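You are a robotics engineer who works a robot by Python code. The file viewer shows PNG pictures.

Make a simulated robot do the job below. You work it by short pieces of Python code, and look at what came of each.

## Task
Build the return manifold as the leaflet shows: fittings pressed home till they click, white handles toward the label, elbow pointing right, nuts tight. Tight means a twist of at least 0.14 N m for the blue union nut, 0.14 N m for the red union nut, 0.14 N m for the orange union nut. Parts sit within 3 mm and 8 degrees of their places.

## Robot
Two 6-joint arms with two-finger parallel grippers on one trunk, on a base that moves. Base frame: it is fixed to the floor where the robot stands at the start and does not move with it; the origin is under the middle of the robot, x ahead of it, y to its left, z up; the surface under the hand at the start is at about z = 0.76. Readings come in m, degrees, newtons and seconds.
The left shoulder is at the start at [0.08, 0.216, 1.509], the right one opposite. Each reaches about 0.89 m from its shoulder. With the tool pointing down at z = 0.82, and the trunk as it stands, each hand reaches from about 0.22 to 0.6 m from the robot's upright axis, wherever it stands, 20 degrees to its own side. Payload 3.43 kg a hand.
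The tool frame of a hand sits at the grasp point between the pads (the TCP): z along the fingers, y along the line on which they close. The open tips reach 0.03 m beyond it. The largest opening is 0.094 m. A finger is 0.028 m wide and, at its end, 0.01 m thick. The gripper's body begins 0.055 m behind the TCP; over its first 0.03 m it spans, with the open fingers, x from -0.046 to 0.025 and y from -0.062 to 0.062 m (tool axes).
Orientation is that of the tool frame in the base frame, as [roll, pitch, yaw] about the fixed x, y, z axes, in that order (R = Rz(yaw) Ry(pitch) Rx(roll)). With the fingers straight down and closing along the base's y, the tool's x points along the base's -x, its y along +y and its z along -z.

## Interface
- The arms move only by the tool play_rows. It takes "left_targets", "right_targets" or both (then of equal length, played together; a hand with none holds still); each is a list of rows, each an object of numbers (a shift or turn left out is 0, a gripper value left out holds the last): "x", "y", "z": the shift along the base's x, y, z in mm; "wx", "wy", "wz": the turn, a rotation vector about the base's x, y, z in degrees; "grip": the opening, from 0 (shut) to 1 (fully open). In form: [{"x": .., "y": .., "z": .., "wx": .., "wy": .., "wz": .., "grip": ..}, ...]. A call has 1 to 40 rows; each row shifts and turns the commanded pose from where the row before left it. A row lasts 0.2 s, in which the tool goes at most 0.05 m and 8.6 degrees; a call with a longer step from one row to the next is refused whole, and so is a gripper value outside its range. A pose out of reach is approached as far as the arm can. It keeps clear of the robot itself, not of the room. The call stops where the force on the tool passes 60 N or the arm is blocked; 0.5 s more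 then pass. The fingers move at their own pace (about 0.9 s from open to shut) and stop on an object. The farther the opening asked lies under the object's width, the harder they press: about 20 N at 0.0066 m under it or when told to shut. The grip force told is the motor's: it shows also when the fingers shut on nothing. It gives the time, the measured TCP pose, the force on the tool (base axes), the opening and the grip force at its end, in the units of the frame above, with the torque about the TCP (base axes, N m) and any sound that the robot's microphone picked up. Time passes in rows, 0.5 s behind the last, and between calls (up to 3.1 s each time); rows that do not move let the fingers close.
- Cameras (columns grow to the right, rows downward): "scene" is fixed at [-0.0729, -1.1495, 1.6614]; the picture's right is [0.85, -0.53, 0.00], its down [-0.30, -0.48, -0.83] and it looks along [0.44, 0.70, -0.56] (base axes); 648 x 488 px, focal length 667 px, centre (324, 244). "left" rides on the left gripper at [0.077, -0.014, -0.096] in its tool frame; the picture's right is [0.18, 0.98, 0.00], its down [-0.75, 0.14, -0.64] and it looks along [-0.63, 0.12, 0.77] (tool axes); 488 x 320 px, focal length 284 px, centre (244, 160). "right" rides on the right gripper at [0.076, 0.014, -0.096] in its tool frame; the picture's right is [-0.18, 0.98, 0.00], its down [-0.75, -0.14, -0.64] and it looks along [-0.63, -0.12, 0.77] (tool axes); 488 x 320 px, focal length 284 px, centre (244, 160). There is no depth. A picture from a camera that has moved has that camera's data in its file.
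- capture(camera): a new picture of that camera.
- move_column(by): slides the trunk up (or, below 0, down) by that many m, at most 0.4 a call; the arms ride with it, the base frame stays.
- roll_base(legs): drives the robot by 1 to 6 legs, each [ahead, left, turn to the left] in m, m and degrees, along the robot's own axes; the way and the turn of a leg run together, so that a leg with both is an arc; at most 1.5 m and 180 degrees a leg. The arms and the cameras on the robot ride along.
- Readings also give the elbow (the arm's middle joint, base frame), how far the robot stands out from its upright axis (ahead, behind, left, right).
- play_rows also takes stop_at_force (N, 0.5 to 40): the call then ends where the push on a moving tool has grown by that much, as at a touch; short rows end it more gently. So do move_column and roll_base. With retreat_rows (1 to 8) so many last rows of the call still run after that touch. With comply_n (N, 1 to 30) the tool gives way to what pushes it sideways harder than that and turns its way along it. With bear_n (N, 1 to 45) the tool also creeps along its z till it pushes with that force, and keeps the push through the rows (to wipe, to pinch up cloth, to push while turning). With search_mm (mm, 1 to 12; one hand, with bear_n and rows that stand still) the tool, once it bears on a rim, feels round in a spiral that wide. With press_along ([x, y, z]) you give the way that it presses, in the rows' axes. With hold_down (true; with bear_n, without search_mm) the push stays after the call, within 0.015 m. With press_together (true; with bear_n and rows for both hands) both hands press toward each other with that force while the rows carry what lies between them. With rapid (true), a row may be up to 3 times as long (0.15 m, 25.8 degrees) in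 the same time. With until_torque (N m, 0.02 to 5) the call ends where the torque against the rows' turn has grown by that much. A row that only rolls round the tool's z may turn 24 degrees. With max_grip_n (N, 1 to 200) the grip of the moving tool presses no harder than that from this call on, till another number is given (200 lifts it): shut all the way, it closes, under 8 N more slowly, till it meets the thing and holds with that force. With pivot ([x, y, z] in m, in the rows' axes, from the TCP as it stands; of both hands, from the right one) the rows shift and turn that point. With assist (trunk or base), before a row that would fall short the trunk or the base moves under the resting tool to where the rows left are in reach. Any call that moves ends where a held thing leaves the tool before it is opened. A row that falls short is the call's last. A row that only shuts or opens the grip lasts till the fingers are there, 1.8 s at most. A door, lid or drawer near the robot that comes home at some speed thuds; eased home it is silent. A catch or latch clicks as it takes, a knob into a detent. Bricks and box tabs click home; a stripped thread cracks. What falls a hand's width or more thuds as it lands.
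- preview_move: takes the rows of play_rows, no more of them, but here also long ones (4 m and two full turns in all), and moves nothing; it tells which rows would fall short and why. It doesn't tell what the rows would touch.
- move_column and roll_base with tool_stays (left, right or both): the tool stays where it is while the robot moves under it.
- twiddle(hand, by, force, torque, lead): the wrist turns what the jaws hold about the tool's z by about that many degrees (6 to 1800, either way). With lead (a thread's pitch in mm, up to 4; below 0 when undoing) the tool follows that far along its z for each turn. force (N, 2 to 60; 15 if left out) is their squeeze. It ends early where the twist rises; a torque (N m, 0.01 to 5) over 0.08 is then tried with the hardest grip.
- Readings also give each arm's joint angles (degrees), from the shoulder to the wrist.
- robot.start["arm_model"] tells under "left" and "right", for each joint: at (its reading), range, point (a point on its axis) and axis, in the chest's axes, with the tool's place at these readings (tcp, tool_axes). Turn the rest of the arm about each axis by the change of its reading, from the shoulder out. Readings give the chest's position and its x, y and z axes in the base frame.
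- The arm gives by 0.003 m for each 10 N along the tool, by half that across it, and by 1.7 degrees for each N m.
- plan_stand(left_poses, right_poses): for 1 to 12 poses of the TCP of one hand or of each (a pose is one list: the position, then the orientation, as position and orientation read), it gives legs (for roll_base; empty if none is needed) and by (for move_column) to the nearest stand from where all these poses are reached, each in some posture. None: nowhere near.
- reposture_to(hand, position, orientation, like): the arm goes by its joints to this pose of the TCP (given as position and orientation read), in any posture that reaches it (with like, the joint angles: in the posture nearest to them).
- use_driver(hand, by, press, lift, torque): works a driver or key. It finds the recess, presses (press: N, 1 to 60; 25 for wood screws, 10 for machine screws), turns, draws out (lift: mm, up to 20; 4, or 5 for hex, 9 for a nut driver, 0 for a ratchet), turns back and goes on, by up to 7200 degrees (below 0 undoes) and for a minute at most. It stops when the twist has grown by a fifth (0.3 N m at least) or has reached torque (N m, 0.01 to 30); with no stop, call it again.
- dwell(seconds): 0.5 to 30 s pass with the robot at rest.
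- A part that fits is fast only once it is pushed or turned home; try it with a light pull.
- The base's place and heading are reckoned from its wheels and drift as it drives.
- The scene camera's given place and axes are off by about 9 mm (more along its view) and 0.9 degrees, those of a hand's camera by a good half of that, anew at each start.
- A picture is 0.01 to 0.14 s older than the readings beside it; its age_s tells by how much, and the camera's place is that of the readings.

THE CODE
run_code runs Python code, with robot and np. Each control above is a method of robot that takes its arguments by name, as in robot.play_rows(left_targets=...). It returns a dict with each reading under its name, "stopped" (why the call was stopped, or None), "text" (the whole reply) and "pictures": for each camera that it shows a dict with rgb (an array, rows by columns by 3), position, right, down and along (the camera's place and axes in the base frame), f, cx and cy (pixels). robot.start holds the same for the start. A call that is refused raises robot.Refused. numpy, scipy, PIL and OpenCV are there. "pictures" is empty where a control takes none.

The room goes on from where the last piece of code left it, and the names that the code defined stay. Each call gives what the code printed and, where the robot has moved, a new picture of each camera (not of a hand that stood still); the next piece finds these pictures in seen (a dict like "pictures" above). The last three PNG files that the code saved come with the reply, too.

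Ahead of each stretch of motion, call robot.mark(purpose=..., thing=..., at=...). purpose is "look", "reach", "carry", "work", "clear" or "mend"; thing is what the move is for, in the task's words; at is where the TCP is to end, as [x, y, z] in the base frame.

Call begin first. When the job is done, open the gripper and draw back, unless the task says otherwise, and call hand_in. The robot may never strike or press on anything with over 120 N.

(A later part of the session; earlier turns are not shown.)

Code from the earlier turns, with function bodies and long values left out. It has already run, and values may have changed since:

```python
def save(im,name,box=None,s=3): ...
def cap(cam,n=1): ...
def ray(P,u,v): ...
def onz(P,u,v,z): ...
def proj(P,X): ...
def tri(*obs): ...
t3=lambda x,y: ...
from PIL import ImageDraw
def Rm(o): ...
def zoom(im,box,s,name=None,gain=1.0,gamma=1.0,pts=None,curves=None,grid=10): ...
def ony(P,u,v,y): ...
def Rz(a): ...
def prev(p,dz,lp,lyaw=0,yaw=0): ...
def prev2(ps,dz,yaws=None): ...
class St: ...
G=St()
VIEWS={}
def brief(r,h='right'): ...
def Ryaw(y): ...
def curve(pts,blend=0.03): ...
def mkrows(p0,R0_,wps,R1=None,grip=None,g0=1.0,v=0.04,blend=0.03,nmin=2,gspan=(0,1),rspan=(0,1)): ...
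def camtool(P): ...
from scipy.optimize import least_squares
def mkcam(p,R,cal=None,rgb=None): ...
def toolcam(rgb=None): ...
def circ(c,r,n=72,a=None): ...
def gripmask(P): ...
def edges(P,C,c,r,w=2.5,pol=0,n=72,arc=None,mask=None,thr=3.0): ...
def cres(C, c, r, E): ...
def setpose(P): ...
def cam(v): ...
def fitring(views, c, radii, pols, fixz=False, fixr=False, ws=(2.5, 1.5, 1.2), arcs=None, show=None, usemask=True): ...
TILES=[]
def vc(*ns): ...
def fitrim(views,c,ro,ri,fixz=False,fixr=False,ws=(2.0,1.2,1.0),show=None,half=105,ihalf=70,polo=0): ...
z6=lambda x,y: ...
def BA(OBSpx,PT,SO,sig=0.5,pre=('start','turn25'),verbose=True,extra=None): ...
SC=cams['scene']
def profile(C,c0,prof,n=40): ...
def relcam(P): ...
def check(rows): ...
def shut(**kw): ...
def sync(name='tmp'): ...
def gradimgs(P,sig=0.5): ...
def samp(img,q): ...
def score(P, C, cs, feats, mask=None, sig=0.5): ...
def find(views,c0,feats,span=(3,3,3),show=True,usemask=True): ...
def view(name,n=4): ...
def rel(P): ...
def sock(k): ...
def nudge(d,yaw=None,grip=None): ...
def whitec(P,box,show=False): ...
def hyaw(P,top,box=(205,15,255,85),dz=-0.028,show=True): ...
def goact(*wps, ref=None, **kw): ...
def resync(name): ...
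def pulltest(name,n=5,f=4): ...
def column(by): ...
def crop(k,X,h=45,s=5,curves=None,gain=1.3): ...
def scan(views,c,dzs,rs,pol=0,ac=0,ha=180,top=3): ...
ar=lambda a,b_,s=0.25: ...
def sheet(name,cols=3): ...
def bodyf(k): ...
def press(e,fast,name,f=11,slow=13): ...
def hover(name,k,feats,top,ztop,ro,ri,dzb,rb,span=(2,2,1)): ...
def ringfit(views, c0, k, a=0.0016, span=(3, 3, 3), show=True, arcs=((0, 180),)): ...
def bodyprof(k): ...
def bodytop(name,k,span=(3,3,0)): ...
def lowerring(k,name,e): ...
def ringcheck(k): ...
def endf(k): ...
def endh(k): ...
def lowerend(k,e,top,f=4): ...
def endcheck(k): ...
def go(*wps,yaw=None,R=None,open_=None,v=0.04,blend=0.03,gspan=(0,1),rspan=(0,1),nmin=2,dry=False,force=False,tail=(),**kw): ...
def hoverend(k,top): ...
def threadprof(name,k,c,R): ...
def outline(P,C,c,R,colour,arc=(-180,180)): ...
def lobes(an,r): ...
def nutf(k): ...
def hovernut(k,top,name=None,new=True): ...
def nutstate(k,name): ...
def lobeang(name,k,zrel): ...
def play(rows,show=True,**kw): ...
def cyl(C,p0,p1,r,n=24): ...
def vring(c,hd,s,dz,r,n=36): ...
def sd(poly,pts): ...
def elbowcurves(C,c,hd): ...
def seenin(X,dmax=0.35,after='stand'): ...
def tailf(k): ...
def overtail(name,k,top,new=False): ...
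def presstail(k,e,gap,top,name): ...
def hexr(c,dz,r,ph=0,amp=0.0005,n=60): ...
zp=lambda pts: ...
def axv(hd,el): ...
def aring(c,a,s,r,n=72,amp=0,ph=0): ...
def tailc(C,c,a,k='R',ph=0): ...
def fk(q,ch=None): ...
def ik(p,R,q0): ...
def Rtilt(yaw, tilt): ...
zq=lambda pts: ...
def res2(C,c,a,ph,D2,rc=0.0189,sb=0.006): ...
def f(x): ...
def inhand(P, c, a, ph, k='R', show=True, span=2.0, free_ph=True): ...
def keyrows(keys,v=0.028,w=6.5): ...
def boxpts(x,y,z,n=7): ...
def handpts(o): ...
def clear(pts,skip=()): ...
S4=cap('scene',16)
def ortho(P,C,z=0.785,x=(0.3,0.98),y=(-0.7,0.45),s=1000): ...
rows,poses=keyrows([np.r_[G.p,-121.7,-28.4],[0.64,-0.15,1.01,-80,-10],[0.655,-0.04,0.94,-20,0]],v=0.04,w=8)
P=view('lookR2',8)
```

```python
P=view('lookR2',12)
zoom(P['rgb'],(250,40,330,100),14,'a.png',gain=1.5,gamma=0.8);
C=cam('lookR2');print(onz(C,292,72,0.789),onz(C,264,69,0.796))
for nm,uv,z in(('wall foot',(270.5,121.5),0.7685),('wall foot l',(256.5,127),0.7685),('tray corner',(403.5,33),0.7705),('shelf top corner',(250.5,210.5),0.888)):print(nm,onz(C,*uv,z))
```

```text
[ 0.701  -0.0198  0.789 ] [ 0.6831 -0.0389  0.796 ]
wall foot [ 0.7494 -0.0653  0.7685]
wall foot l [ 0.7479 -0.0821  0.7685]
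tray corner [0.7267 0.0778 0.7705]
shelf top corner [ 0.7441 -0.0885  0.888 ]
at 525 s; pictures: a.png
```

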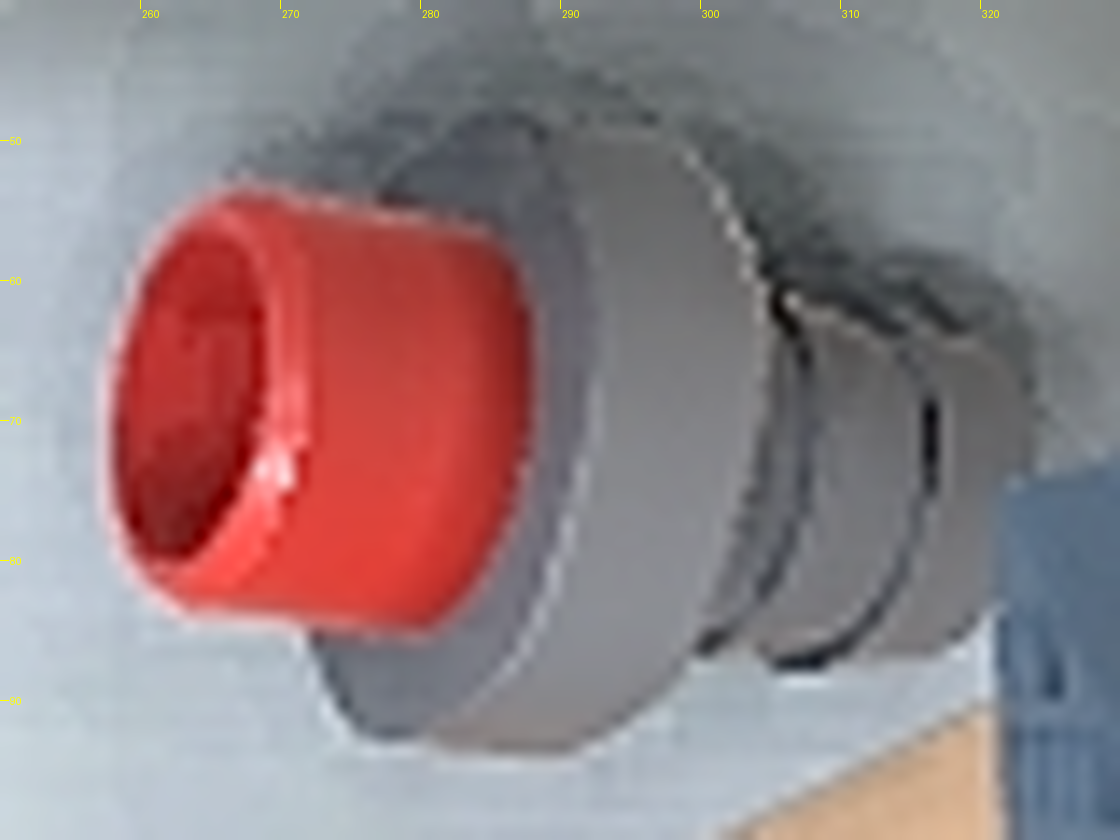

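```python
zr=lambda pts:np.array([[250+x/14,40+y/14] for x,y in pts])
D3=dict(bore=zr([(215,228),(260,270),(268,380),(250,470),(200,545),(160,562),(125,520),(113,430),(130,330),(170,255)]),sil=zr([(300,198),(400,213),(480,232),(260,620),(340,628),(420,630)]),root=zr([(520,290),(532,380),(515,480),(470,580)]),
 cn=zr([(390,180),(450,130),(520,120),(570,190),(598,300),(597,430),(565,560),(500,680),(400,738),(350,720),(310,650)]),cf=zr([(640,125),(700,170),(750,260),(770,370),(750,500),(710,630),(650,710),(570,750)]),
 r2=zr([(800,340),(810,440),(790,550),(740,630)]),r1=zr([(900,345),(932,420),(920,530),(870,630),(810,665)]),tip=zr([(1000,345),(1035,420),(980,620),(930,655)]))
def f(x):
    c=x[:3];a=axv(x[3],x[4]);ph,rb=x[5:7];R_=lambda s,r,am=0:proj(C,aring(c,a,s,r,amp=am,ph=ph))
    low=aring(c,a,-0.006,0.019,amp=0.0005,ph=ph)[:,2].min();tip=aring(c,a,-0.0335,0.0102)[:,2].min()
    return np.r_[sd(R_(0.022,rb),D3['bore']),sd(np.r_[R_(0,0.0124),R_(0.021,0.0124)],D3['sil']),sd(R_(0.0055,0.0124),D3['root']),sd(R_(0.0055,0.019,0.0005),D3['cn']),sd(R_(-0.006,0.019,0.0005),D3['cf']),
      sd(R_(-0.0155,0.0118),D3['r2']),sd(R_(-0.0245,0.0118),D3['r1']),sd(R_(-0.0335,0.0102),D3['tip']),(low-0.769)*1000,(tip-low)*1000]
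best=min((least_squares(f,[0.701,-0.02,0.789,np.radians(-130),0.3,ph,0.0095],x_scale=[1e-3]*3+[.02,.02,.1,1e-3],loss='soft_l1',f_scale=0.5) for ph in(0,0.35,0.7)),key=lambda s:s.cost);x=best.x
print(np.round(x,4),np.degrees(x[3:6]),round(best.cost,1),best.fun[-2:]);c2=x[:3];a2=axv(x[3],x[4]);PH=x[5];L2=x.copy()
crop('lookR2',c2,h=42,s=10,curves=lambda C:tailc(C,c2,a2,ph=PH))
print('board corner low',tri((C,250.5,210.5),(SC,388,193.5)),'wall foot',tri((C,256.5,127),(SC,386.5,237.5)))
TILES.append(zoom(S4['rgb'],(370,175,410,245),12,gain=1.4,gamma=0.8));sheet('a.png')
```

```text
[ 0.6975 -0.0242  0.7896 -2.3785  0.3221  0.3281  0.0101] [-136.2756   18.4557   18.7996] 3.8 [ 0.4167 -0.0505]
board corner low (array([ 0.7486, -0.0908,  0.8844]), [0.0005, 0.0005]) wall foot (array([ 0.7555, -0.0858,  0.7573]), [0.0009, 0.0009])
at 525 s; pictures: a.png
```

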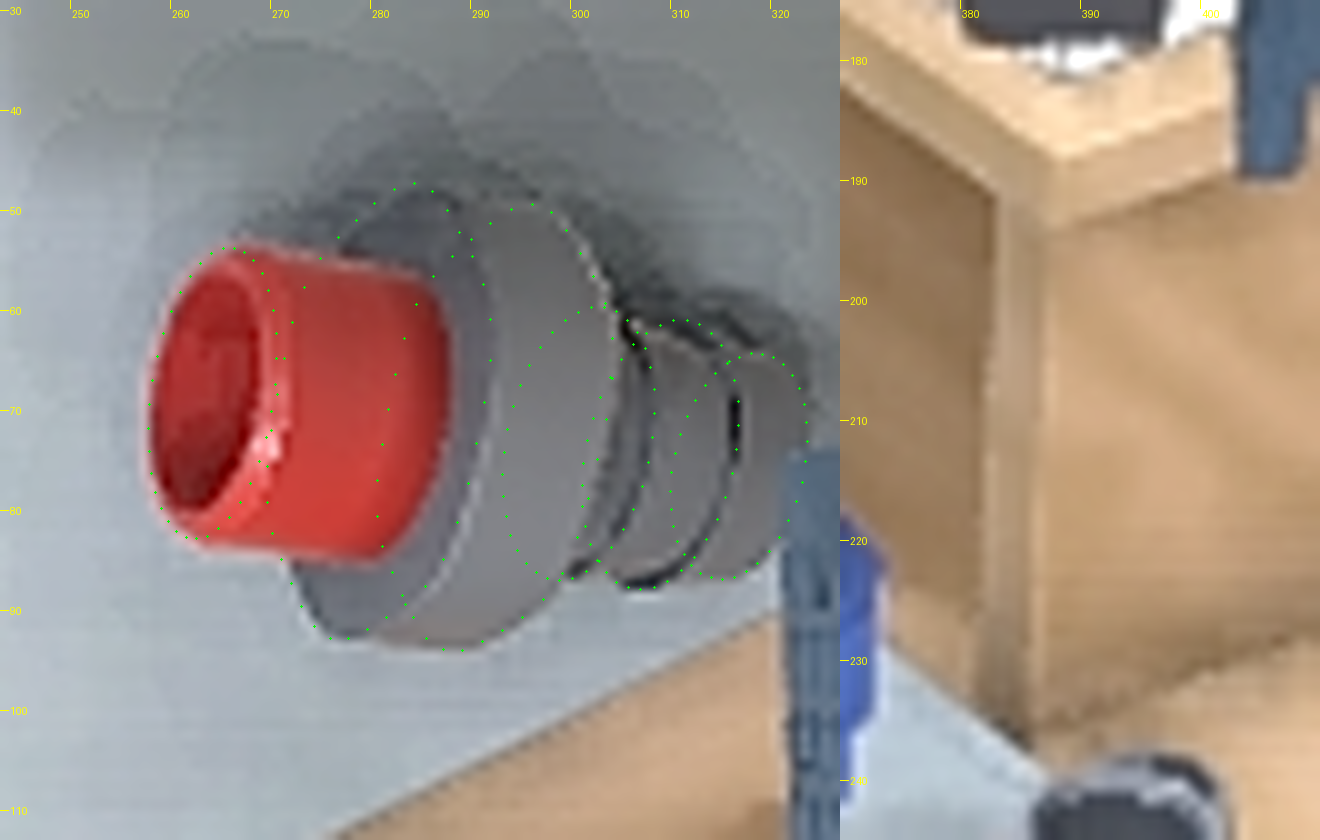

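```python
def boxd(pts,lo,hi):
    d=np.maximum(np.array(lo)-pts,pts-np.array(hi));o=np.linalg.norm(np.maximum(d,0),axis=1);return np.where(o>0,o,d.max(1)).min()
BOX=dict(board=([0.747,-0.092,0.883],[1,0.4,0.90]),wall=([0.75,-0.088,0.76],[1,-0.064,0.9]),leaf=([0.76,-0.08,0.9],[1,0.3,1.15]),pipe=([0.532,-0.66,0.77],[0.59,-0.168,0.835]),plate=([0.48,-0.64,0.76],[0.647,-0.176,0.778]),tray=([0.37,0.075,0.76],[0.73,0.29,0.781]),btail=([0.678,-0.211,0.77],[0.724,-0.165,0.827]),handle=([0.518,-0.25,0.85],[0.54,-0.236,0.895]))
sph=np.random.RandomState(0).randn(150,3);sph/=np.linalg.norm(sph,axis=1)[:,None]
def report(p,R,q,o):
    pts=p+handpts(o)@R.T;J=fk(q)[2];arm=np.concatenate([J[5]+(J[3]-J[5])*t+sph*0.052 for t in np.linspace(0,1,7)]);body=pts[2*539:]
    al_=np.r_[pts,arm];d={k:boxd(al_,*b) for k,b in BOX.items()};d['stack']=clear(al_)[0];k=min(d,key=d.get)
    return f"q{np.round(q[[0,1,3,4,5,6]]).astype(int)} {k} {d[k]:.3f} mat(body) {body[:,2].min()-0.7695:.3f} tips {pts[:2*539,2].min()-0.7695:.3f} elbow {np.linalg.norm(J[3][:2]-[0.124,0.002]):.3f}"
def collar_grasp(c,h,tilt,cl=0.002):
    R=Rtilt(h,tilt);t=np.radians(abs(tilt));xs=0.0015*np.sign(tilt);zt=(0.7695+cl+0.03*np.cos(t)+0.014*np.sin(t)-c[2]-0.0015*np.sin(t))/np.cos(t);ct=np.array([xs,0,zt]);return c-R@ct,R,ct
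h2=np.degrees(L2[3]);q=np.array(G.last['right_joint angles'])
for tl in(40,45):
    p,R,ct=collar_grasp(c2,h2,-tl);q1,e_=ik(p,R,[20,-5,0,80,10,-30,120]);print('grasp1',tl,p,ct,report(p,R,q1,0.056),round(e_,1))
for xy,h in(((0.55,-0.01),-100),((0.54,-0.02),-110),((0.56,0.0),-120),((0.54,-0.02),-90),((0.52,0.0),-100),((0.52,0.01),-80)):
    c=np.r_[xy,c2[2]];p,R,ct=collar_grasp(c,h,-42);qa,e_=ik(p,R,q1);print(xy,h,'lay ',report(p,R,qa,0.056),round(e_,1))
    p,R,ct=collar_grasp(c,h,42);qb,e_=ik(p,R,[0,15,0,40,-30,-80,130]);print('          grasp2',report(p,R,qb,0.056),round(e_,1))
for xy,h in(((0.61,0.02),-135),((0.60,0.03),-125),((0.58,0.03),-120),((0.63,0.02),-145)):
    R=Rtilt(h,-66.5);p=np.r_[xy,0.7695+0.022]-R@ct;qc,e_=ik(p,R,[20,0,0,50,60,-50,100]);print(xy,h,'stand',report(p,R,qc,0.056),round(e_,1))
```

```text
grasp1 40 [ 0.6906 -0.0308  0.8035] [-0.0015  0.      0.0168] q[ 17   1  61  41 -35 115] wall 0.017 mat(body) 0.047 tips 0.002 elbow 0.263 0.0
grasp1 45 [ 0.6897 -0.0317  0.8026] [-0.0015  0.      0.0168] q[ 19   1  58  54 -33 102] wall 0.017 mat(body) 0.039 tips 0.002 elbow 0.262 0.0
(0.55, -0.01) -100 lay  q[ 23 -10  71  48 -62  78] stack 0.004 mat(body) 0.044 tips 0.002 elbow 0.216 0.0
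          grasp2 q[-21  31  12 -22 -81 157] tray 0.015 mat(body) 0.027 tips 0.002 elbow 0.318 0.8
(0.54, -0.02) -110 lay  q[ 24 -15  75  50 -55  83] pipe 0.011 mat(body) 0.044 tips 0.002 elbow 0.197 0.0
          grasp2 q[-18  31  12 -18 -82 162] tray 0.015 mat(body) 0.027 tips 0.002 elbow 0.326 0.5
(0.56, 0.0) -120 lay  q[ 15 -15  76  50 -42  97] pipe 0.027 mat(body) 0.044 tips 0.002 elbow 0.205 0.0
          grasp2 q[-15  33  12 -13 -82 166] tray 0.015 mat(body) 0.027 tips 0.002 elbow 0.342 9.4
(0.54, -0.02) -90 lay  q[ 26  -8  69  45 -70  69] stack -0.003 mat(body) 0.044 tips 0.002 elbow 0.225 0.0
          grasp2 q[-24  18  37 -26 -89 148] tray 0.015 mat(body) 0.027 tips 0.002 elbow 0.266 0.0
(0.52, 0.0) -100 lay  q[ 20 -14  75  49 -59  79] stack 0.020 mat(body) 0.044 tips 0.002 elbow 0.202 0.0
          grasp2 q[-25  23  27 -19 -89 157] tray 0.015 mat(body) 0.027 tips 0.002 elbow 0.281 0.0
(0.52, 0.01) -80 lay  q[ 19  -6  68  45 -72  67] stack 0.028 mat(body) 0.044 tips 0.002 elbow 0.230 0.0
          grasp2 q[-32  16  39 -27 -89 146] tray 0.015 mat(body) 0.027 tips 0.002 elbow 0.245 0.0
(0.61, 0.02) -135 stand q[ 13  -7  48 122 -36  38] tray 0.014 mat(body) 0.002 tips 0.003 elbow 0.230 0.0
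(0.6, 0.03) -125 stand q[ 18  -4  46 106 -45  44] pipe 0.008 mat(body) 0.002 tips 0.003 elbow 0.240 0.0
(0.58, 0.03) -120 stand q[ 20  -5  47  99 -50  46] pipe 0.009 mat(body) 0.002 tips 0.003 elbow 0.236 0.0
(0.63, 0.02) -145 stand q[  4  -6  48 150 -27  22] tray 0.010 mat(body) 0.002 tips 0.003 elbow 0.233 0.0
at 525 s; pictures: none, as the robot has not moved
```

```python
def trial(keys,o,tail=(),v=0.03,w=7.5,every=2):
    rows,poses=keyrows(keys,v,w);rows+=[dict(z=-float(d)) for d in tail];q=np.array(G.last['right_joint angles'])
    for i,(p,R) in enumerate(poses):
        q,e_=ik(p,R,q)
        if i%every==0 or i==len(poses)-1:print(np.round(p,3),report(p,R,q,o),round(e_,1))
    print(len(rows),'rows; max turn',max(np.linalg.norm([r_.get(k,0) for k in('wx','wy','wz')]) for r_ in rows),check(rows));return rows
p1,R1,ct=collar_grasp(c2,h2,-42)
rows=trial([np.r_[G.p,-20,0],[0.645,-0.035,0.92,-80,-15],[0.67,-0.04,0.86,-125,-37],np.r_[p1+[-0.004,-0.004,0.03],h2,-42],np.r_[p1+[0,0,0.009],h2,-42]],0.058,tail=(2,1))
```

```text
[ 0.654 -0.04   0.94 ] q[  6   4  92   0 -97  40] leaf 0.026 mat(body) 0.225 tips 0.140 elbow 0.269 0.0
[ 0.65  -0.038  0.939] q[  7   5  92   2 -98  51] leaf 0.022 mat(body) 0.223 tips 0.139 elbow 0.270 0.0
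[ 0.647 -0.036  0.935] q[  8   5  91   5 -98  64] leaf 0.020 mat(body) 0.217 tips 0.135 elbow 0.271 0.0
[ 0.645 -0.035  0.93 ] q[ 10   4  90   8 -97  76] leaf 0.027 mat(body) 0.208 tips 0.129 elbow 0.271 0.0
[ 0.645 -0.035  0.924] q[ 12   3  90  13 -94  87] leaf 0.037 mat(body) 0.198 tips 0.122 elbow 0.269 0.0
[ 0.646 -0.035  0.916] q[ 14   2  89  17 -89  96] leaf 0.049 mat(body) 0.185 tips 0.114 elbow 0.263 0.0
[ 0.65  -0.037  0.903] q[ 17   0  88  22 -82 104] board 0.045 mat(body) 0.166 tips 0.100 elbow 0.256 0.0
[ 0.658 -0.039  0.885] q[ 20  -2  85  28 -71 109] board 0.036 mat(body) 0.140 tips 0.082 elbow 0.249 0.0
[ 0.668 -0.04   0.864] q[ 21  -4  80  34 -58 113] wall 0.033 mat(body) 0.111 tips 0.062 elbow 0.242 0.0
[ 0.686 -0.036  0.835] q[ 19  -3  71  40 -40 118] wall 0.016 mat(body) 0.076 tips 0.034 elbow 0.244 0.0
[ 0.69  -0.031  0.812] q[ 18   0  63  44 -36 113] wall 0.016 mat(body) 0.053 tips 0.011 elbow 0.258 0.0
23 rows; max turn 8.022645032475273 None
at 525 s; pictures: scene
```

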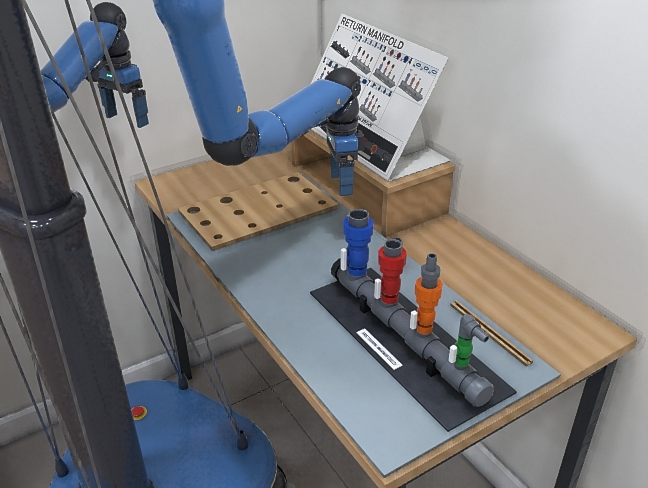

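```python
robot.mark(purpose='mend',thing='hose tail for the red union',at=[float(v) for v in p1])
rows[3]['grip']=0.056/0.094
play(rows)
P=view('gtR6',8);C=cam('gtR6');print('collar in tool',P['R0'].T@(c2-P['pose0']))
crop('gtR6',c2,h=70,s=6,curves=lambda C:tailc(C,c2,a2,ph=PH));sheet('a.png')
```

```text
stopped=None | clock=530.2 | position=[0.6917, -0.0326, 0.8076] | orientation=[-179.8, -41.8, 43.8] | force=[-0.5, 0.1, 0.1] | ft_torque=[-0.02, 0.0, -0.03] | opening=0.0558 | grip_force=0.1 | joint angles=[18.2, 0.7, 0.0, 61.4, 44.5, -35.3, 111.8] | right joints allow a turn about the tool's z of=[60.0, -280.0] | chest position=[0.1266, -0.0011, 1.5042]
   cmd [ 0.6902 -0.0312  0.8092]
collar in tool [-0.0049 -0.0015  0.021 ]
at 530 s; pictures: scene, right, a.png
```

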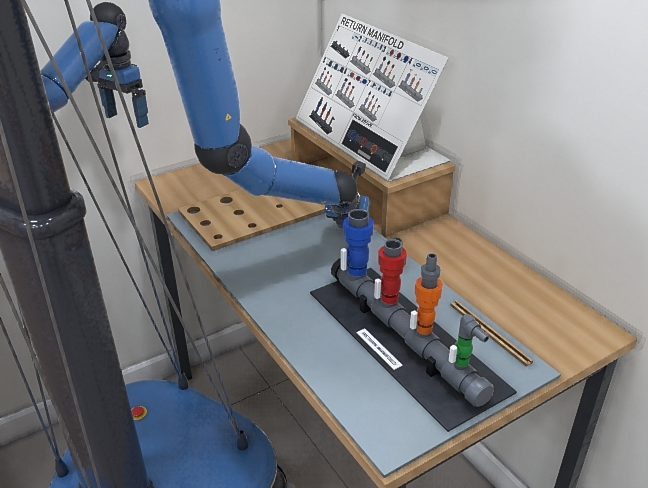

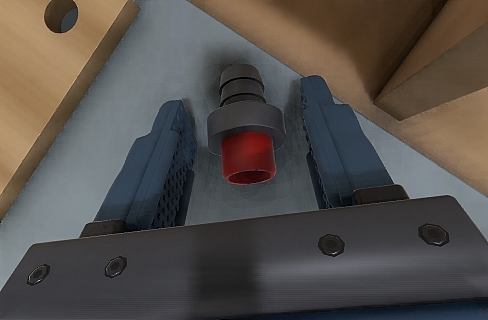

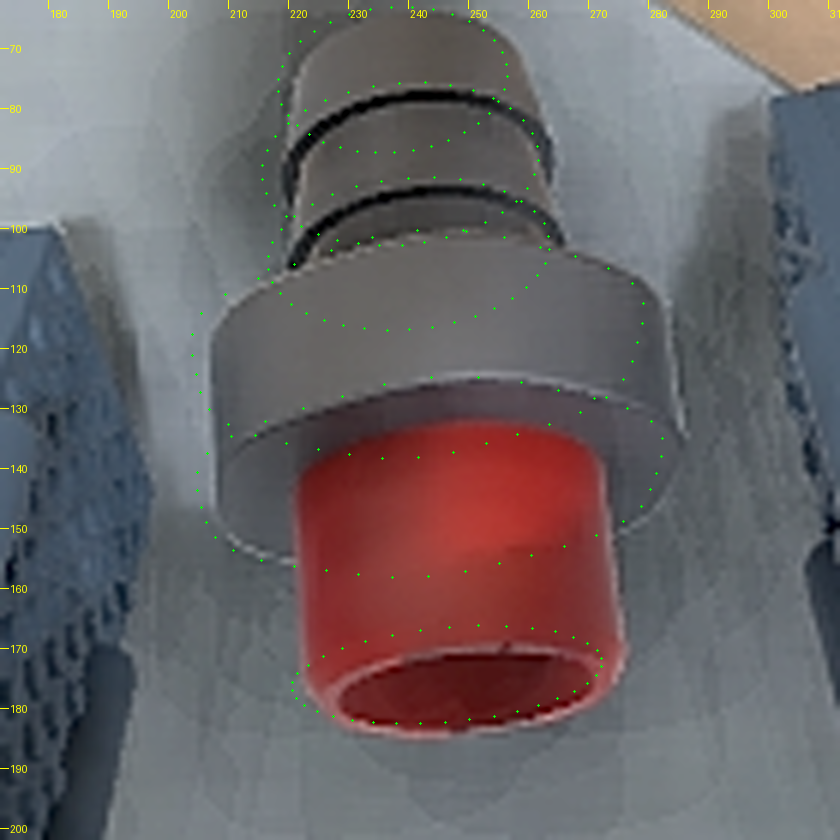

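```python
r=play([dict(z=-3.0),dict(z=-2.0)],stop_at_force=3);assert not r['stopped']
r=play([dict(grip=0.0)],max_grip_n=6)
if r['right_opening']>0.041: r=play([dict(grip=0.0)],max_grip_n=6)
P=view('gtR7',6)
pL,RL,_=collar_grasp(np.r_[0.52,0.01,c2[2]],-80,-42);z0=G.p[2]
rows=trial([np.r_[G.p,h2,-42],np.r_[G.p+[-0.008,-0.005,0.007],h2,-42],[0.61,-0.012,z0+0.008,-115,-42],[pL[0]+0.006,pL[1],z0+0.007,-82,-42],[pL[0],pL[1],z0+0.002,-80,-42]],0.038,tail=(1,0.5),v=0.028,every=1)
crop('gtR7',c2,h=70,s=6);sheet('a.png')
```

```text
stopped=None | clock=530.9 | position=[0.6905, -0.0312, 0.8033] | orientation=[-179.7, -41.8, 43.8] | force=[-0.3, 0.0, -0.2] | ft_torque=[0.01, 0.02, -0.01] | opening=0.0558 | grip_force=0.1 | joint angles=[18.2, 1.3, 0.0, 59.8, 45.6, -34.5, 110.4] | right joints allow a turn about the tool's z of=[60.0, -280.0] | chest position=[0.1266, -0.0011, 1.5042]
   cmd [ 0.6902 -0.0312  0.8042]
stopped=None | clock=532.9 | position=[0.6908, -0.0323, 0.8038] | orientation=[-179.7, -41.8, 43.8] | force=[0.5, 0.4, 2.1] | mean force=[0.06, 0.01, 0.23] | ft_torque=[0.0, 0.0, 0.03] | opening=0.0375 | grip_force=5.3 | joint angles=[18.4, 1.3, 0.0, 59.9, 45.7, -34.7, 110.3] | right joints allow a turn about the tool's z of=[60.0, -280.0] | chest position=[0.1262, -0.0011, 1.5043]
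   cmd [ 0.6902 -0.0312  0.8042]
[ 0.686 -0.035  0.809] q[ 18   0  62  45 -35 112] stack 0.023 mat(body) 0.050 tips 0.008 elbow 0.257 0.0
[ 0.674 -0.035  0.811] q[ 18  -2  65  44 -36 112] stack 0.017 mat(body) 0.052 tips 0.010 elbow 0.248 0.0
[ 0.65  -0.027  0.812] q[ 19  -5  68  46 -40 106] stack 0.014 mat(body) 0.053 tips 0.011 elbow 0.239 0.0
[ 0.625 -0.017  0.812] q[ 19  -6  69  48 -46  98] stack 0.015 mat(body) 0.053 tips 0.011 elbow 0.234 0.0
[ 0.604 -0.011  0.812] q[ 19  -7  70  48 -52  91] stack 0.017 mat(body) 0.053 tips 0.011 elbow 0.231 0.0
[ 0.587 -0.007  0.812] q[ 20  -7  70  48 -56  86] stack 0.020 mat(body) 0.053 tips 0.011 elbow 0.229 0.0
[ 0.57  -0.004  0.812] q[ 20  -7  70  48 -61  81] stack 0.024 mat(body) 0.053 tips 0.011 elbow 0.229 0.0
[ 0.555 -0.002  0.812] q[ 19  -7  70  47 -65  77] stack 0.025 mat(body) 0.052 tips 0.011 elbow 0.230 0.0
[ 0.538 -0.     0.811] q[ 19  -7  70  46 -69  72] stack 0.027 mat(body) 0.052 tips 0.010 elbow 0.230 0.0
[0.527 0.    0.811] q[ 19  -7  70  45 -72  70] stack 0.028 mat(body) 0.052 tips 0.010 elbow 0.229 0.0
[0.522 0.    0.806] q[ 19  -7  69  45 -72  68] stack 0.028 mat(body) 0.047 tips 0.005 elbow 0.230 0.0
13 rows; max turn 8.810263493716219 None
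at 533 s; pictures: scene, right, a.png
```

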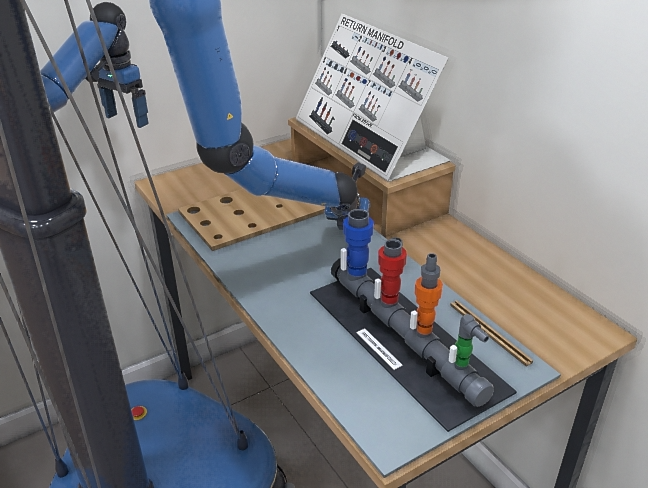

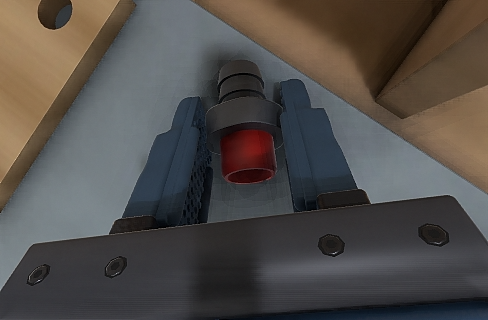

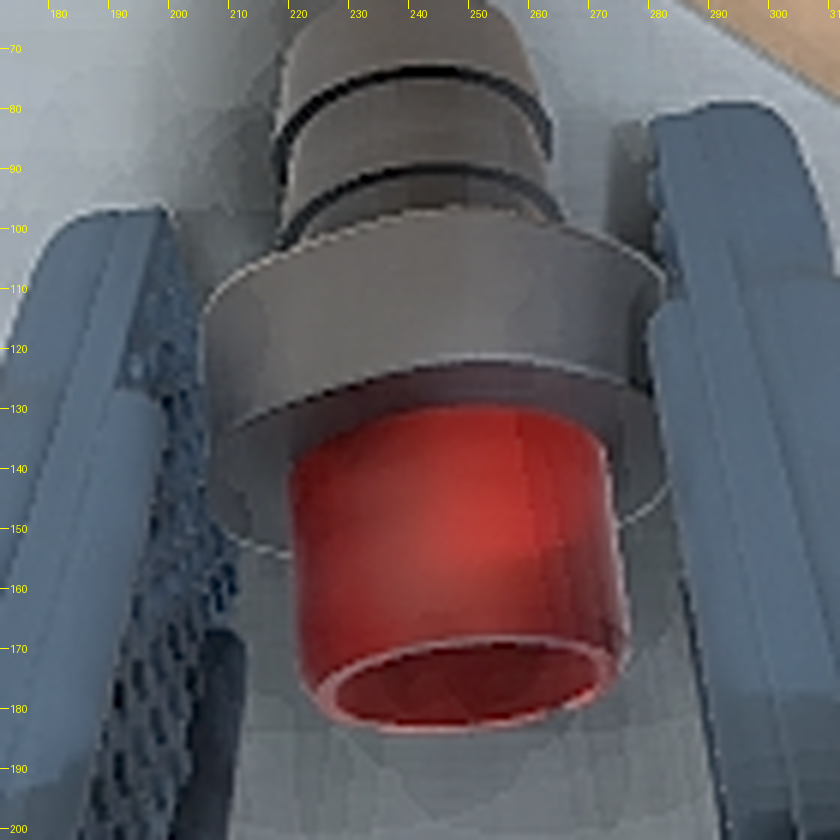

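```python
pL=pL+[0,0.005,0]
rows=trial([np.r_[G.p,h2,-42],np.r_[G.p+[-0.007,0.003,0.007],h2,-42],[0.62,0.004,z0+0.008,-118,-42],[pL[0]+0.006,pL[1],z0+0.007,-82,-42],[pL[0],pL[1],z0+0.002,-80,-42]],0.038,tail=(1,0.5),v=0.028,w=6.5,every=2)
assert check(rows) is None
robot.mark(purpose='mend',thing='hose tail for the red union',at=[float(pL[0]),float(pL[1]),float(z0)])
play(rows)
P=view('layR',6)
for k in('gtR7','layR'):TILES.append(zoom(VIEWS[k]['rgb'],(190,50,300,195),5,gain=1.5,gamma=0.75))
sheet('a.png')
```

```text
[ 0.686 -0.029  0.809] q[ 17   0  62  44 -35 113] leaf 0.027 mat(body) 0.050 tips 0.008 elbow 0.257 0.0
[ 0.656 -0.012  0.812] q[ 15  -4  67  45 -37 111] stack 0.031 mat(body) 0.053 tips 0.011 elbow 0.242 0.0
[0.619 0.004 0.812] q[ 15  -5  69  48 -46  98] tray 0.032 mat(body) 0.053 tips 0.011 elbow 0.235 0.0
[0.589 0.005 0.812] q[ 17  -6  70  48 -54  88] stack 0.032 mat(body) 0.053 tips 0.011 elbow 0.231 0.0
[0.563 0.005 0.812] q[ 18  -7  70  48 -62  80] stack 0.032 mat(body) 0.052 tips 0.011 elbow 0.231 0.0
[0.536 0.005 0.811] q[ 18  -7  70  46 -69  72] stack 0.032 mat(body) 0.052 tips 0.010 elbow 0.230 0.0
[0.522 0.005 0.806] q[ 17  -7  69  45 -71  69] stack 0.033 mat(body) 0.047 tips 0.005 elbow 0.231 0.0
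15 rows; max turn 7.0162381808395295 None
stopped=None | clock=536.3 | position=[0.5224, 0.0039, 0.8044] | orientation=[-179.7, -41.9, 99.8] | force=[1.0, -0.7, -0.3] | ft_torque=[-0.01, -0.02, 0.0] | opening=0.0375 | grip_force=5.5 | joint angles=[17.8, -6.5, 0.0, 68.3, 44.8, -71.5, 68.5] | right joints allow a turn about the tool's z of=[100.0, -240.0] | chest position=[0.1264, -0.0011, 1.5042]
   cmd [0.5218 0.005  0.8047]
at 536 s; pictures: scene, right, a.png
```

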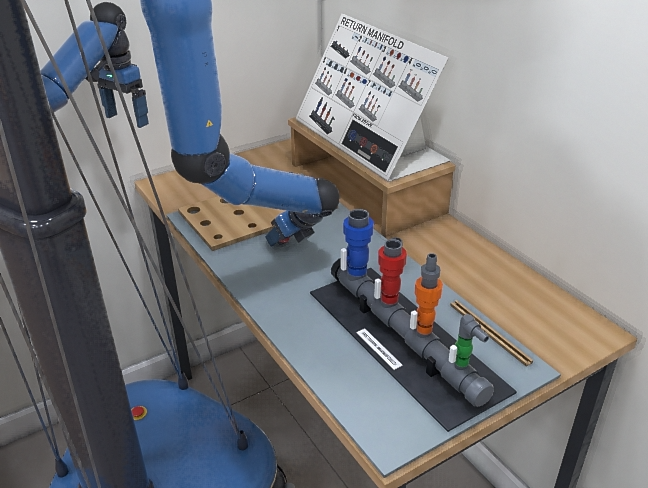

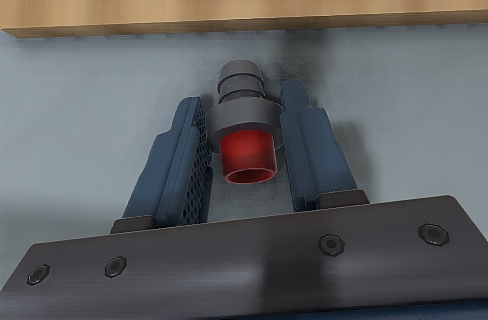

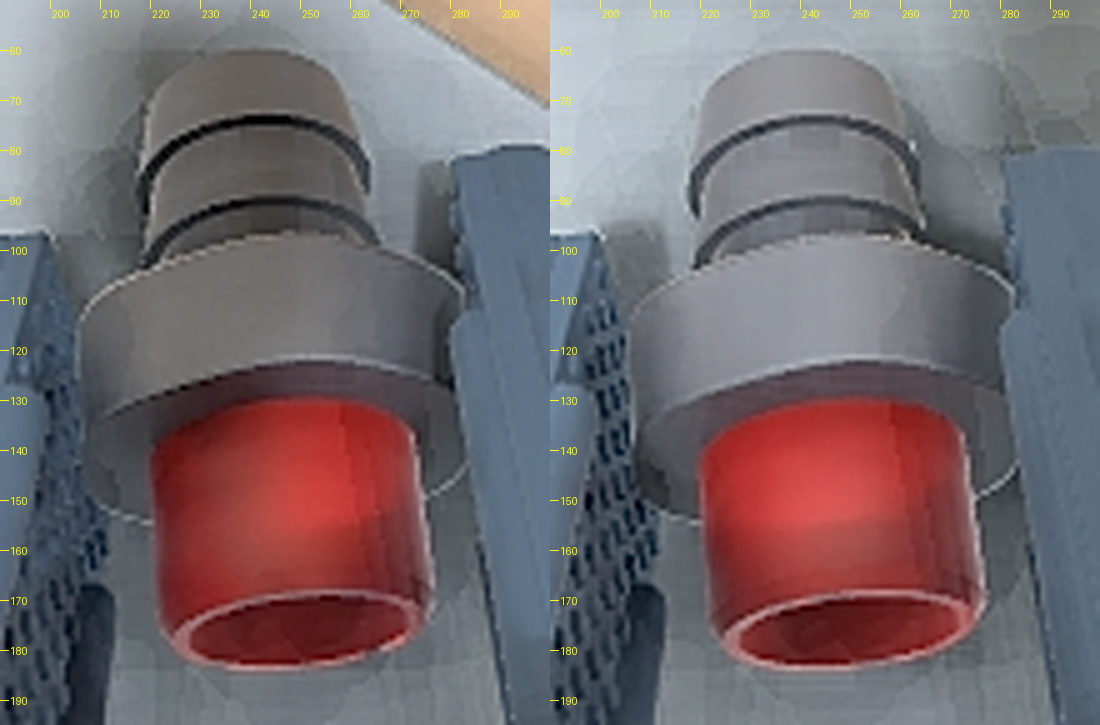

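```python
P7=VIEWS['gtR7'];ctl=P7['R0'].T@(c2+P7['R0']@[0,0.0015,0]-P7['pose0']);ctl[1]=0;c3=P['pose0']+P['R0']@ctl;c3[2]=c2[2];a3=axv(np.radians(-80),L2[4]);print(ctl,c3)
play([dict(grip=0.056/0.094)])
P=view('layR2',6);crop('layR2',c3,h=75,s=5,curves=lambda C:tailc(C,c3,a3,ph=PH));sheet('a.png')
p2,R2_,ct=collar_grasp(c3,-80,42)
rows=trial([np.r_[G.p,-80,-42],np.r_[c3[:2],0.822,-80,0],np.r_[p2+[0,0,0.009],-80,42]],0.056,tail=(2,1),w=7.5,every=2)
```

```text
[-0.0024  0.      0.0174] [0.5206 0.0145 0.7896]
stopped=None | clock=537.0 | position=[0.5216, 0.0042, 0.8041] | orientation=[-179.7, -41.9, 99.8] | force=[-0.3, 0.7, -0.3] | mean force=[-0.37, 0.11, -0.44] | ft_torque=[-0.03, 0.02, 0.02] | opening=0.0563 | grip_force=0.0 | joint angles=[17.9, -6.3, 0.0, 68.1, 44.8, -71.4, 68.4] | right joints allow a turn about the tool's z of=[100.0, -240.0] | chest position=[0.1263, -0.0011, 1.5042]
   cmd [0.5218 0.005  0.8047]
[0.522 0.005 0.806] q[ 16  -7  70  43 -71  71] tray 0.034 mat(body) 0.049 tips 0.004 elbow 0.229 0.0
[0.521 0.008 0.813] q[  9  -9  78  32 -69  84] tray 0.035 mat(body) 0.068 tips 0.010 elbow 0.223 0.0
[0.521 0.011 0.819] q[ -1 -10  83  17 -70 100] tray 0.037 mat(body) 0.089 tips 0.017 elbow 0.227 0.0
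[0.521 0.014 0.822] q[-10  -8  84   3 -74 115] tray 0.039 mat(body) 0.105 tips 0.022 elbow 0.232 0.0
[0.52  0.017 0.822] q[-19  -4  79  -8 -81 125] tray 0.042 mat(body) 0.102 tips 0.020 elbow 0.234 0.0
[0.52 0.02 0.82] q[-26   2  70 -17 -87 134] tray 0.044 mat(body) 0.087 tips 0.017 elbow 0.234 0.0
[0.519 0.023 0.815] q[-31  10  53 -24 -91 141] tray 0.041 mat(body) 0.052 tips 0.013 elbow 0.237 0.0
[0.519 0.024 0.812] q[-33  16  42 -27 -91 145] tray 0.024 mat(body) 0.036 tips 0.011 elbow 0.243 0.0
17 rows; max turn 6.573913043478269 None
at 537 s; pictures: scene, right, a.png
```

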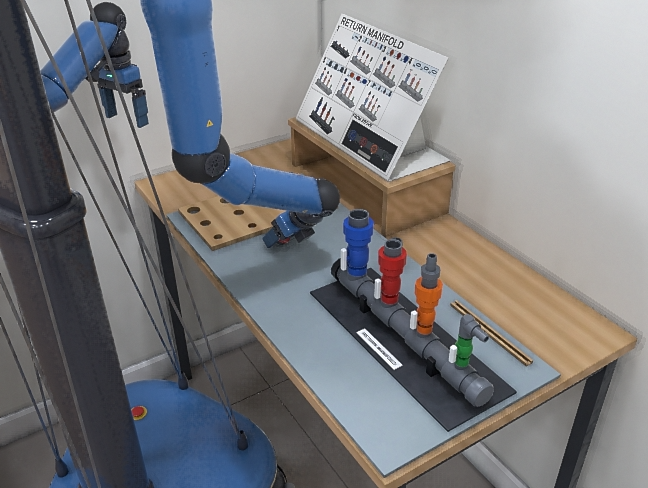

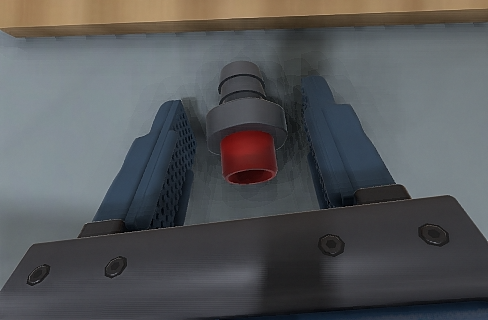

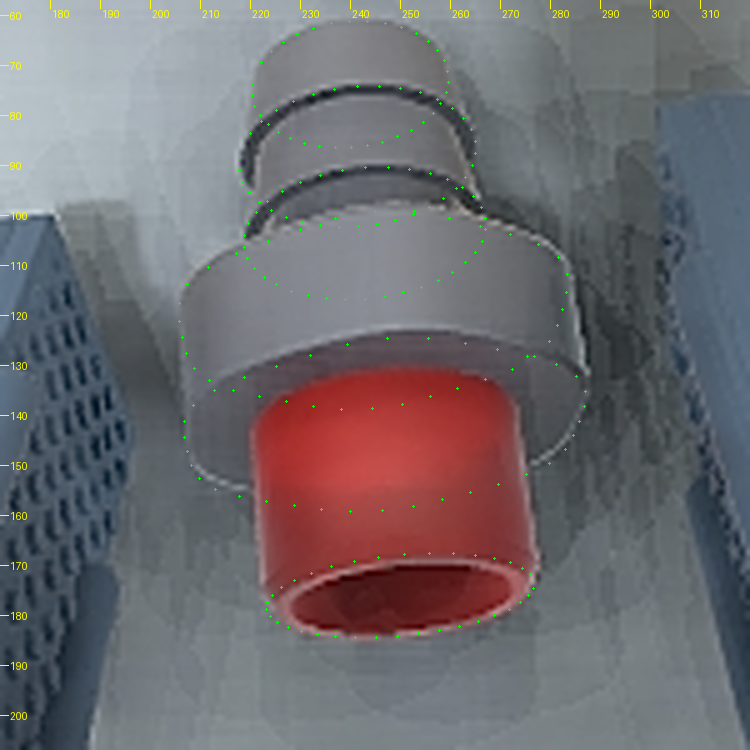

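```python
robot.mark(purpose='mend',thing='hose tail for the red union',at=[float(v) for v in p2])
play(rows)
P=view('gtR8',8);ct0=P['R0'].T@(c3-P['pose0']);at0=P['R0'].T@a3;print(ct0,at0)
ct,at,ph=inhand(P,ct0,at0,PH,span=3);print(ct,at,np.degrees(ph),'world',P['pose0']+P['R0']@ct,P['R0']@at);sheet('a.png')
```

```text
stopped=None | clock=540.7 | position=[0.5193, 0.0234, 0.8086] | orientation=[179.9, 42.0, 99.8] | force=[-0.1, 1.0, -0.4] | ft_torque=[0.0, 0.02, -0.02] | opening=0.0563 | grip_force=0.0 | joint angles=[-32.5, 16.0, 0.0, 40.9, -26.8, -90.3, 145.6] | right joints allow a turn about the tool's z of=[20.0, -310.0] | chest position=[0.1265, -0.0009, 1.5042]
   cmd [0.5189 0.0245 0.8092]
[ 0.0048 -0.0002  0.0209] [-0.9168  0.0022  0.3993]
[0.0055 0.0007 0.0212] [-0.9139  0.0044  0.4059] 14.634157633542001 world [0.5214 0.0149 0.7889] [ 0.1672 -0.936   0.3097]
at 541 s; pictures: scene, right, a.png
```

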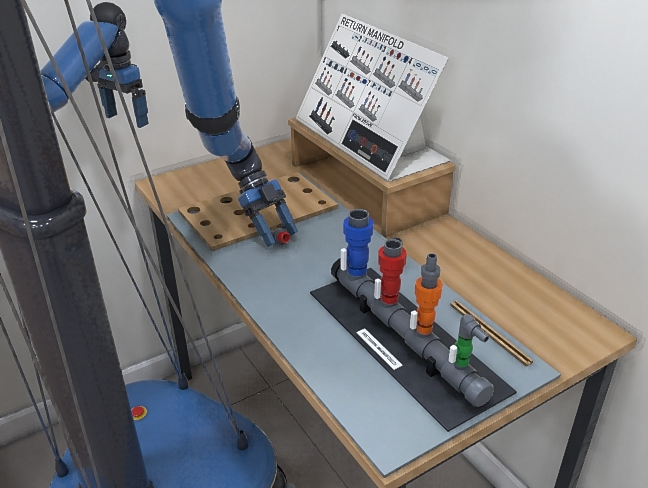

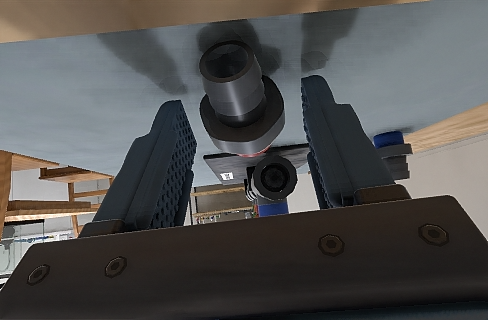

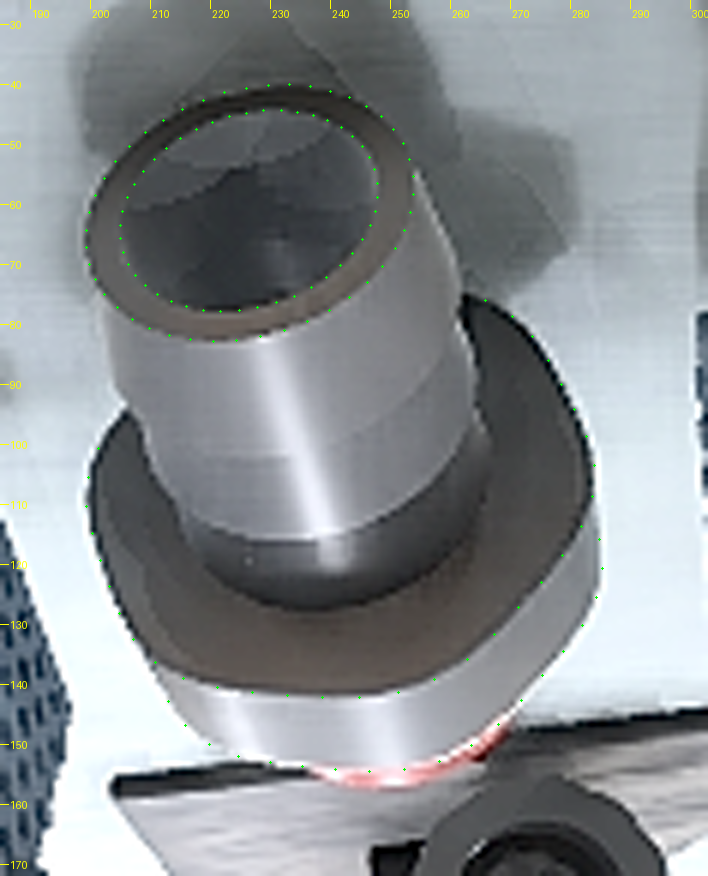

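```python
r=play([dict(x=0.5,y=1.5,z=-3.0),dict(z=-2.0),dict(z=-1.0)],stop_at_force=3);assert not r['stopped']
r=play([dict(grip=0.0)],max_grip_n=6)
if r['right_opening']>0.041: r=play([dict(grip=0.0)],max_grip_n=6)
P=view('gtR9',8);ct,at,ph=inhand(P,np.array([0.0005,0,0.0177]),at,ph,span=3);print(ct,at,np.degrees(ph),'world',P['pose0']+P['R0']@ct,P['R0']@at);sheet('a.png')
be=np.degrees(np.arctan2(-at[0],at[2]));HS=-132;RS=Rtilt(HS,-be);cS=np.array([0.605,0.02,0.7695+0.022]);pS=cS-RS@ct;print(be,pS,RS@at)
keys=[np.r_[G.p,-80,42],np.r_[G.p+[0.003,0,0.012],-82,39],[0.555,0.02,0.826,-100,0],[0.585,0.015,0.822,-120,-42],np.r_[pS+[0,0,0.012],HS,-be],np.r_[pS+[0,0,0.006],HS,-be]]
rows=trial(keys,0.038,tail=(1.5,1),w=7.0,every=2)
_,poses=keyrows(keys,0.03,7.0);tp=np.r_[aring(ct,at,0.022,0.0125,24),aring(ct,at,0.006,0.0195,24),aring(ct,at,-0.006,0.0195,24),aring(ct,at,-0.0335,0.0105,24)]
print('part over mat',[round((p+tp@R.T)[:,2].min()-0.7695,3) for p,R in poses])
```

```text
stopped=None | clock=541.6 | position=[0.5206, 0.0239, 0.8031] | orientation=[179.9, 42.0, 99.8] | force=[0.3, -0.3, 0.0] | ft_torque=[-0.04, 0.01, -0.02] | opening=0.0563 | grip_force=0.1 | joint angles=[-32.5, 17.8, 0.0, 36.8, -26.8, -88.2, 146.6] | right joints allow a turn about the tool's z of=[20.0, -310.0] | chest position=[0.1265, -0.0009, 1.5042]
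   cmd [0.5194 0.026  0.8032]
stopped=None | clock=543.6 | position=[0.5182, 0.0249, 0.802] | orientation=[-179.9, 42.0, 99.9] | force=[0.4, 0.4, 0.3] | mean force=[-0.13, -0.3, 0.09] | ft_torque=[-0.01, -0.01, 0.02] | opening=0.0376 | grip_force=4.0 | joint angles=[-32.6, 18.0, 0.0, 36.2, -26.8, -88.0, 146.7] | right joints allow a turn about the tool's z of=[20.0, -310.0] | chest position=[0.1263, -0.0011, 1.5042]
   cmd [0.5194 0.026  0.8032]
[0.0002 0.0005 0.0175] [-0.9164  0.0064  0.4003] 14.610483562001951 world [0.5216 0.0145 0.7891] [ 0.1693 -0.9338  0.3152]
66.40118076713001 [0.5938 0.0084 0.7983] [ 0.0048 -0.0043 -1.    ]
[0.521 0.026 0.81 ] q[-32  16  42 -26 -90 145] tray 0.025 mat(body) 0.037 tips 0.009 elbow 0.245 0.0
[0.529 0.026 0.82 ] q[-27  10  57 -20 -91 142] tray 0.047 mat(body) 0.068 tips 0.017 elbow 0.243 0.0
[0.539 0.024 0.824] q[-21   5  68 -13 -87 139] tray 0.048 mat(body) 0.098 tips 0.021 elbow 0.242 0.0
[0.549 0.021 0.826] q[-14   0  76  -5 -81 136] tray 0.042 mat(body) 0.107 tips 0.025 elbow 0.241 0.0
[0.558 0.019 0.826] q[ -7  -4  80   3 -74 133] tray 0.036 mat(body) 0.108 tips 0.026 elbow 0.237 0.0
[0.568 0.018 0.825] q[ -1  -7  82  13 -65 129] tray 0.031 mat(body) 0.096 tips 0.023 elbow 0.232 0.0
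[0.576 0.017 0.824] q[  4  -9  81  24 -55 122] tray 0.030 mat(body) 0.082 tips 0.022 elbow 0.225 0.0
[0.584 0.015 0.822] q[  9 -11  78  40 -44 110] tray 0.030 mat(body) 0.066 tips 0.021 elbow 0.218 0.0
[0.589 0.012 0.82 ] q[ 13 -12  71  69 -36  86] tray 0.029 mat(body) 0.047 tips 0.021 elbow 0.214 0.0
[0.593 0.009 0.814] q[ 15 -10  58 107 -36  51] pipe 0.021 mat(body) 0.021 tips 0.019 elbow 0.220 0.0
[0.594 0.008 0.804] q[ 15  -8  52 113 -38  44] pipe 0.022 mat(body) 0.009 tips 0.010 elbow 0.227 0.0
23 rows; max turn 8.390803661606025 None
part over mat [np.float64(0.007), np.float64(0.013), np.float64(0.015), np.float64(0.017), np.float64(0.018), np.float64(0.018), np.float64(0.018), np.float64(0.019), np.float64(0.018), np.float64(0.016), np.float64(0.015), np.float64(0.015), np.float64(0.014), np.float64(0.014), np.float64(0.014), np.float64(0.015), np.float64(0.016), np.float64(0.017), np.float64(0.015), np.float64(0.012), np.float64(0.006)]
at 544 s; pictures: scene, right, a.png
```

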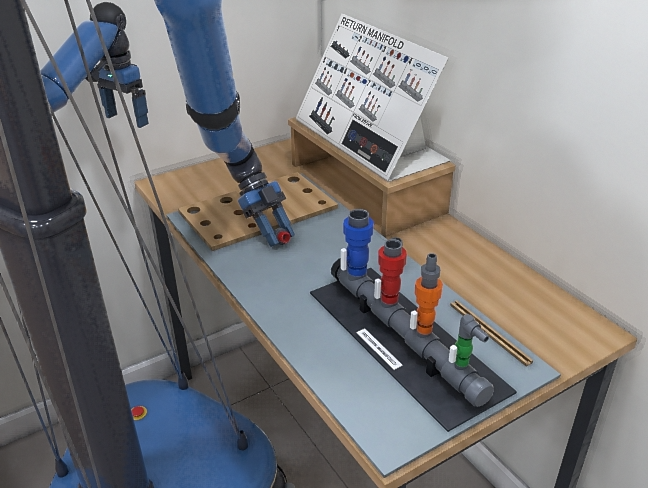

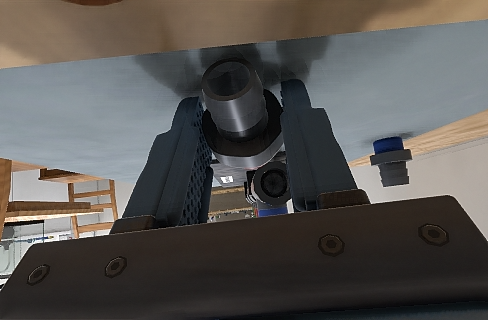

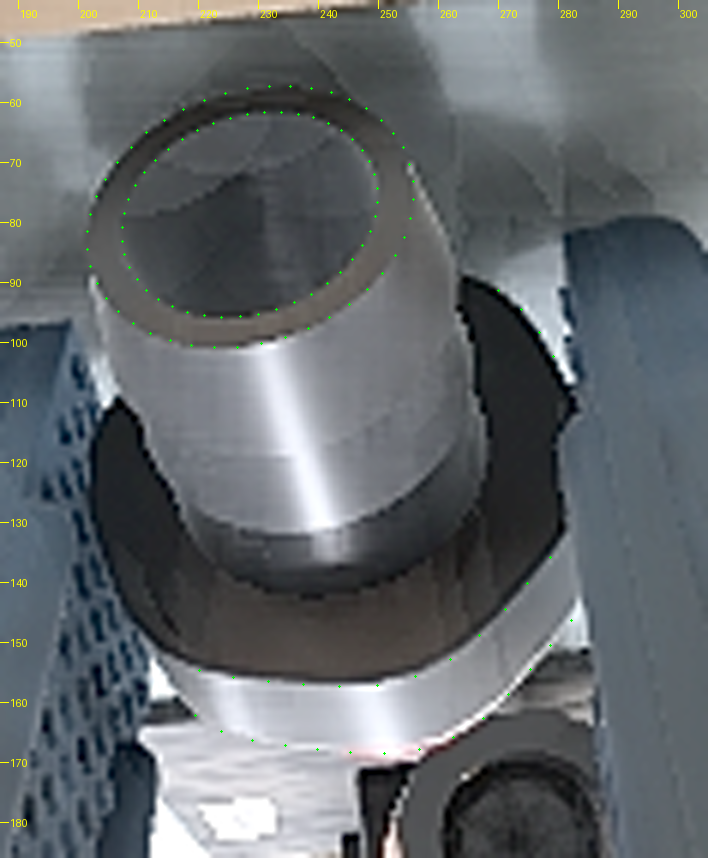

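```python
robot.mark(purpose='mend',thing='hose tail for the red union',at=[float(v) for v in pS])
play(rows)
P=view('standR',8);ct2,at2,ph2=inhand(P,ct,at,ph+0,span=2,show=False)
print(ct2,at2,'world',P['pose0']+P['R0']@ct2,P['R0']@at2)
for k in('gtR9','standR'):TILES.append(zoom(VIEWS[k]['rgb'],(190,45,300,190),5,gain=1.5,gamma=0.75))
sheet('a.png')
```

```text
stopped=None | clock=548.5 | position=[0.594, 0.0075, 0.8011] | orientation=[179.8, -66.6, 48.6] | force=[0.5, 0.8, -0.7] | ft_torque=[-0.01, -0.03, 0.01] | opening=0.0376 | grip_force=4.5 | joint angles=[15.5, -7.3, 0.0, 50.4, 113.5, -39.0, 42.9] | right joints allow a turn about the tool's z of=[130.0, -210.0] | chest position=[0.1264, -0.0011, 1.5042]
   cmd [0.5938 0.0084 0.8018]
[0.0004 0.0005 0.0176] [-0.9153  0.0089  0.4027] world [0.6054 0.0198 0.7944] [ 0.0112 -0.0027 -0.9999]
at 549 s; pictures: scene, right, a.png
```

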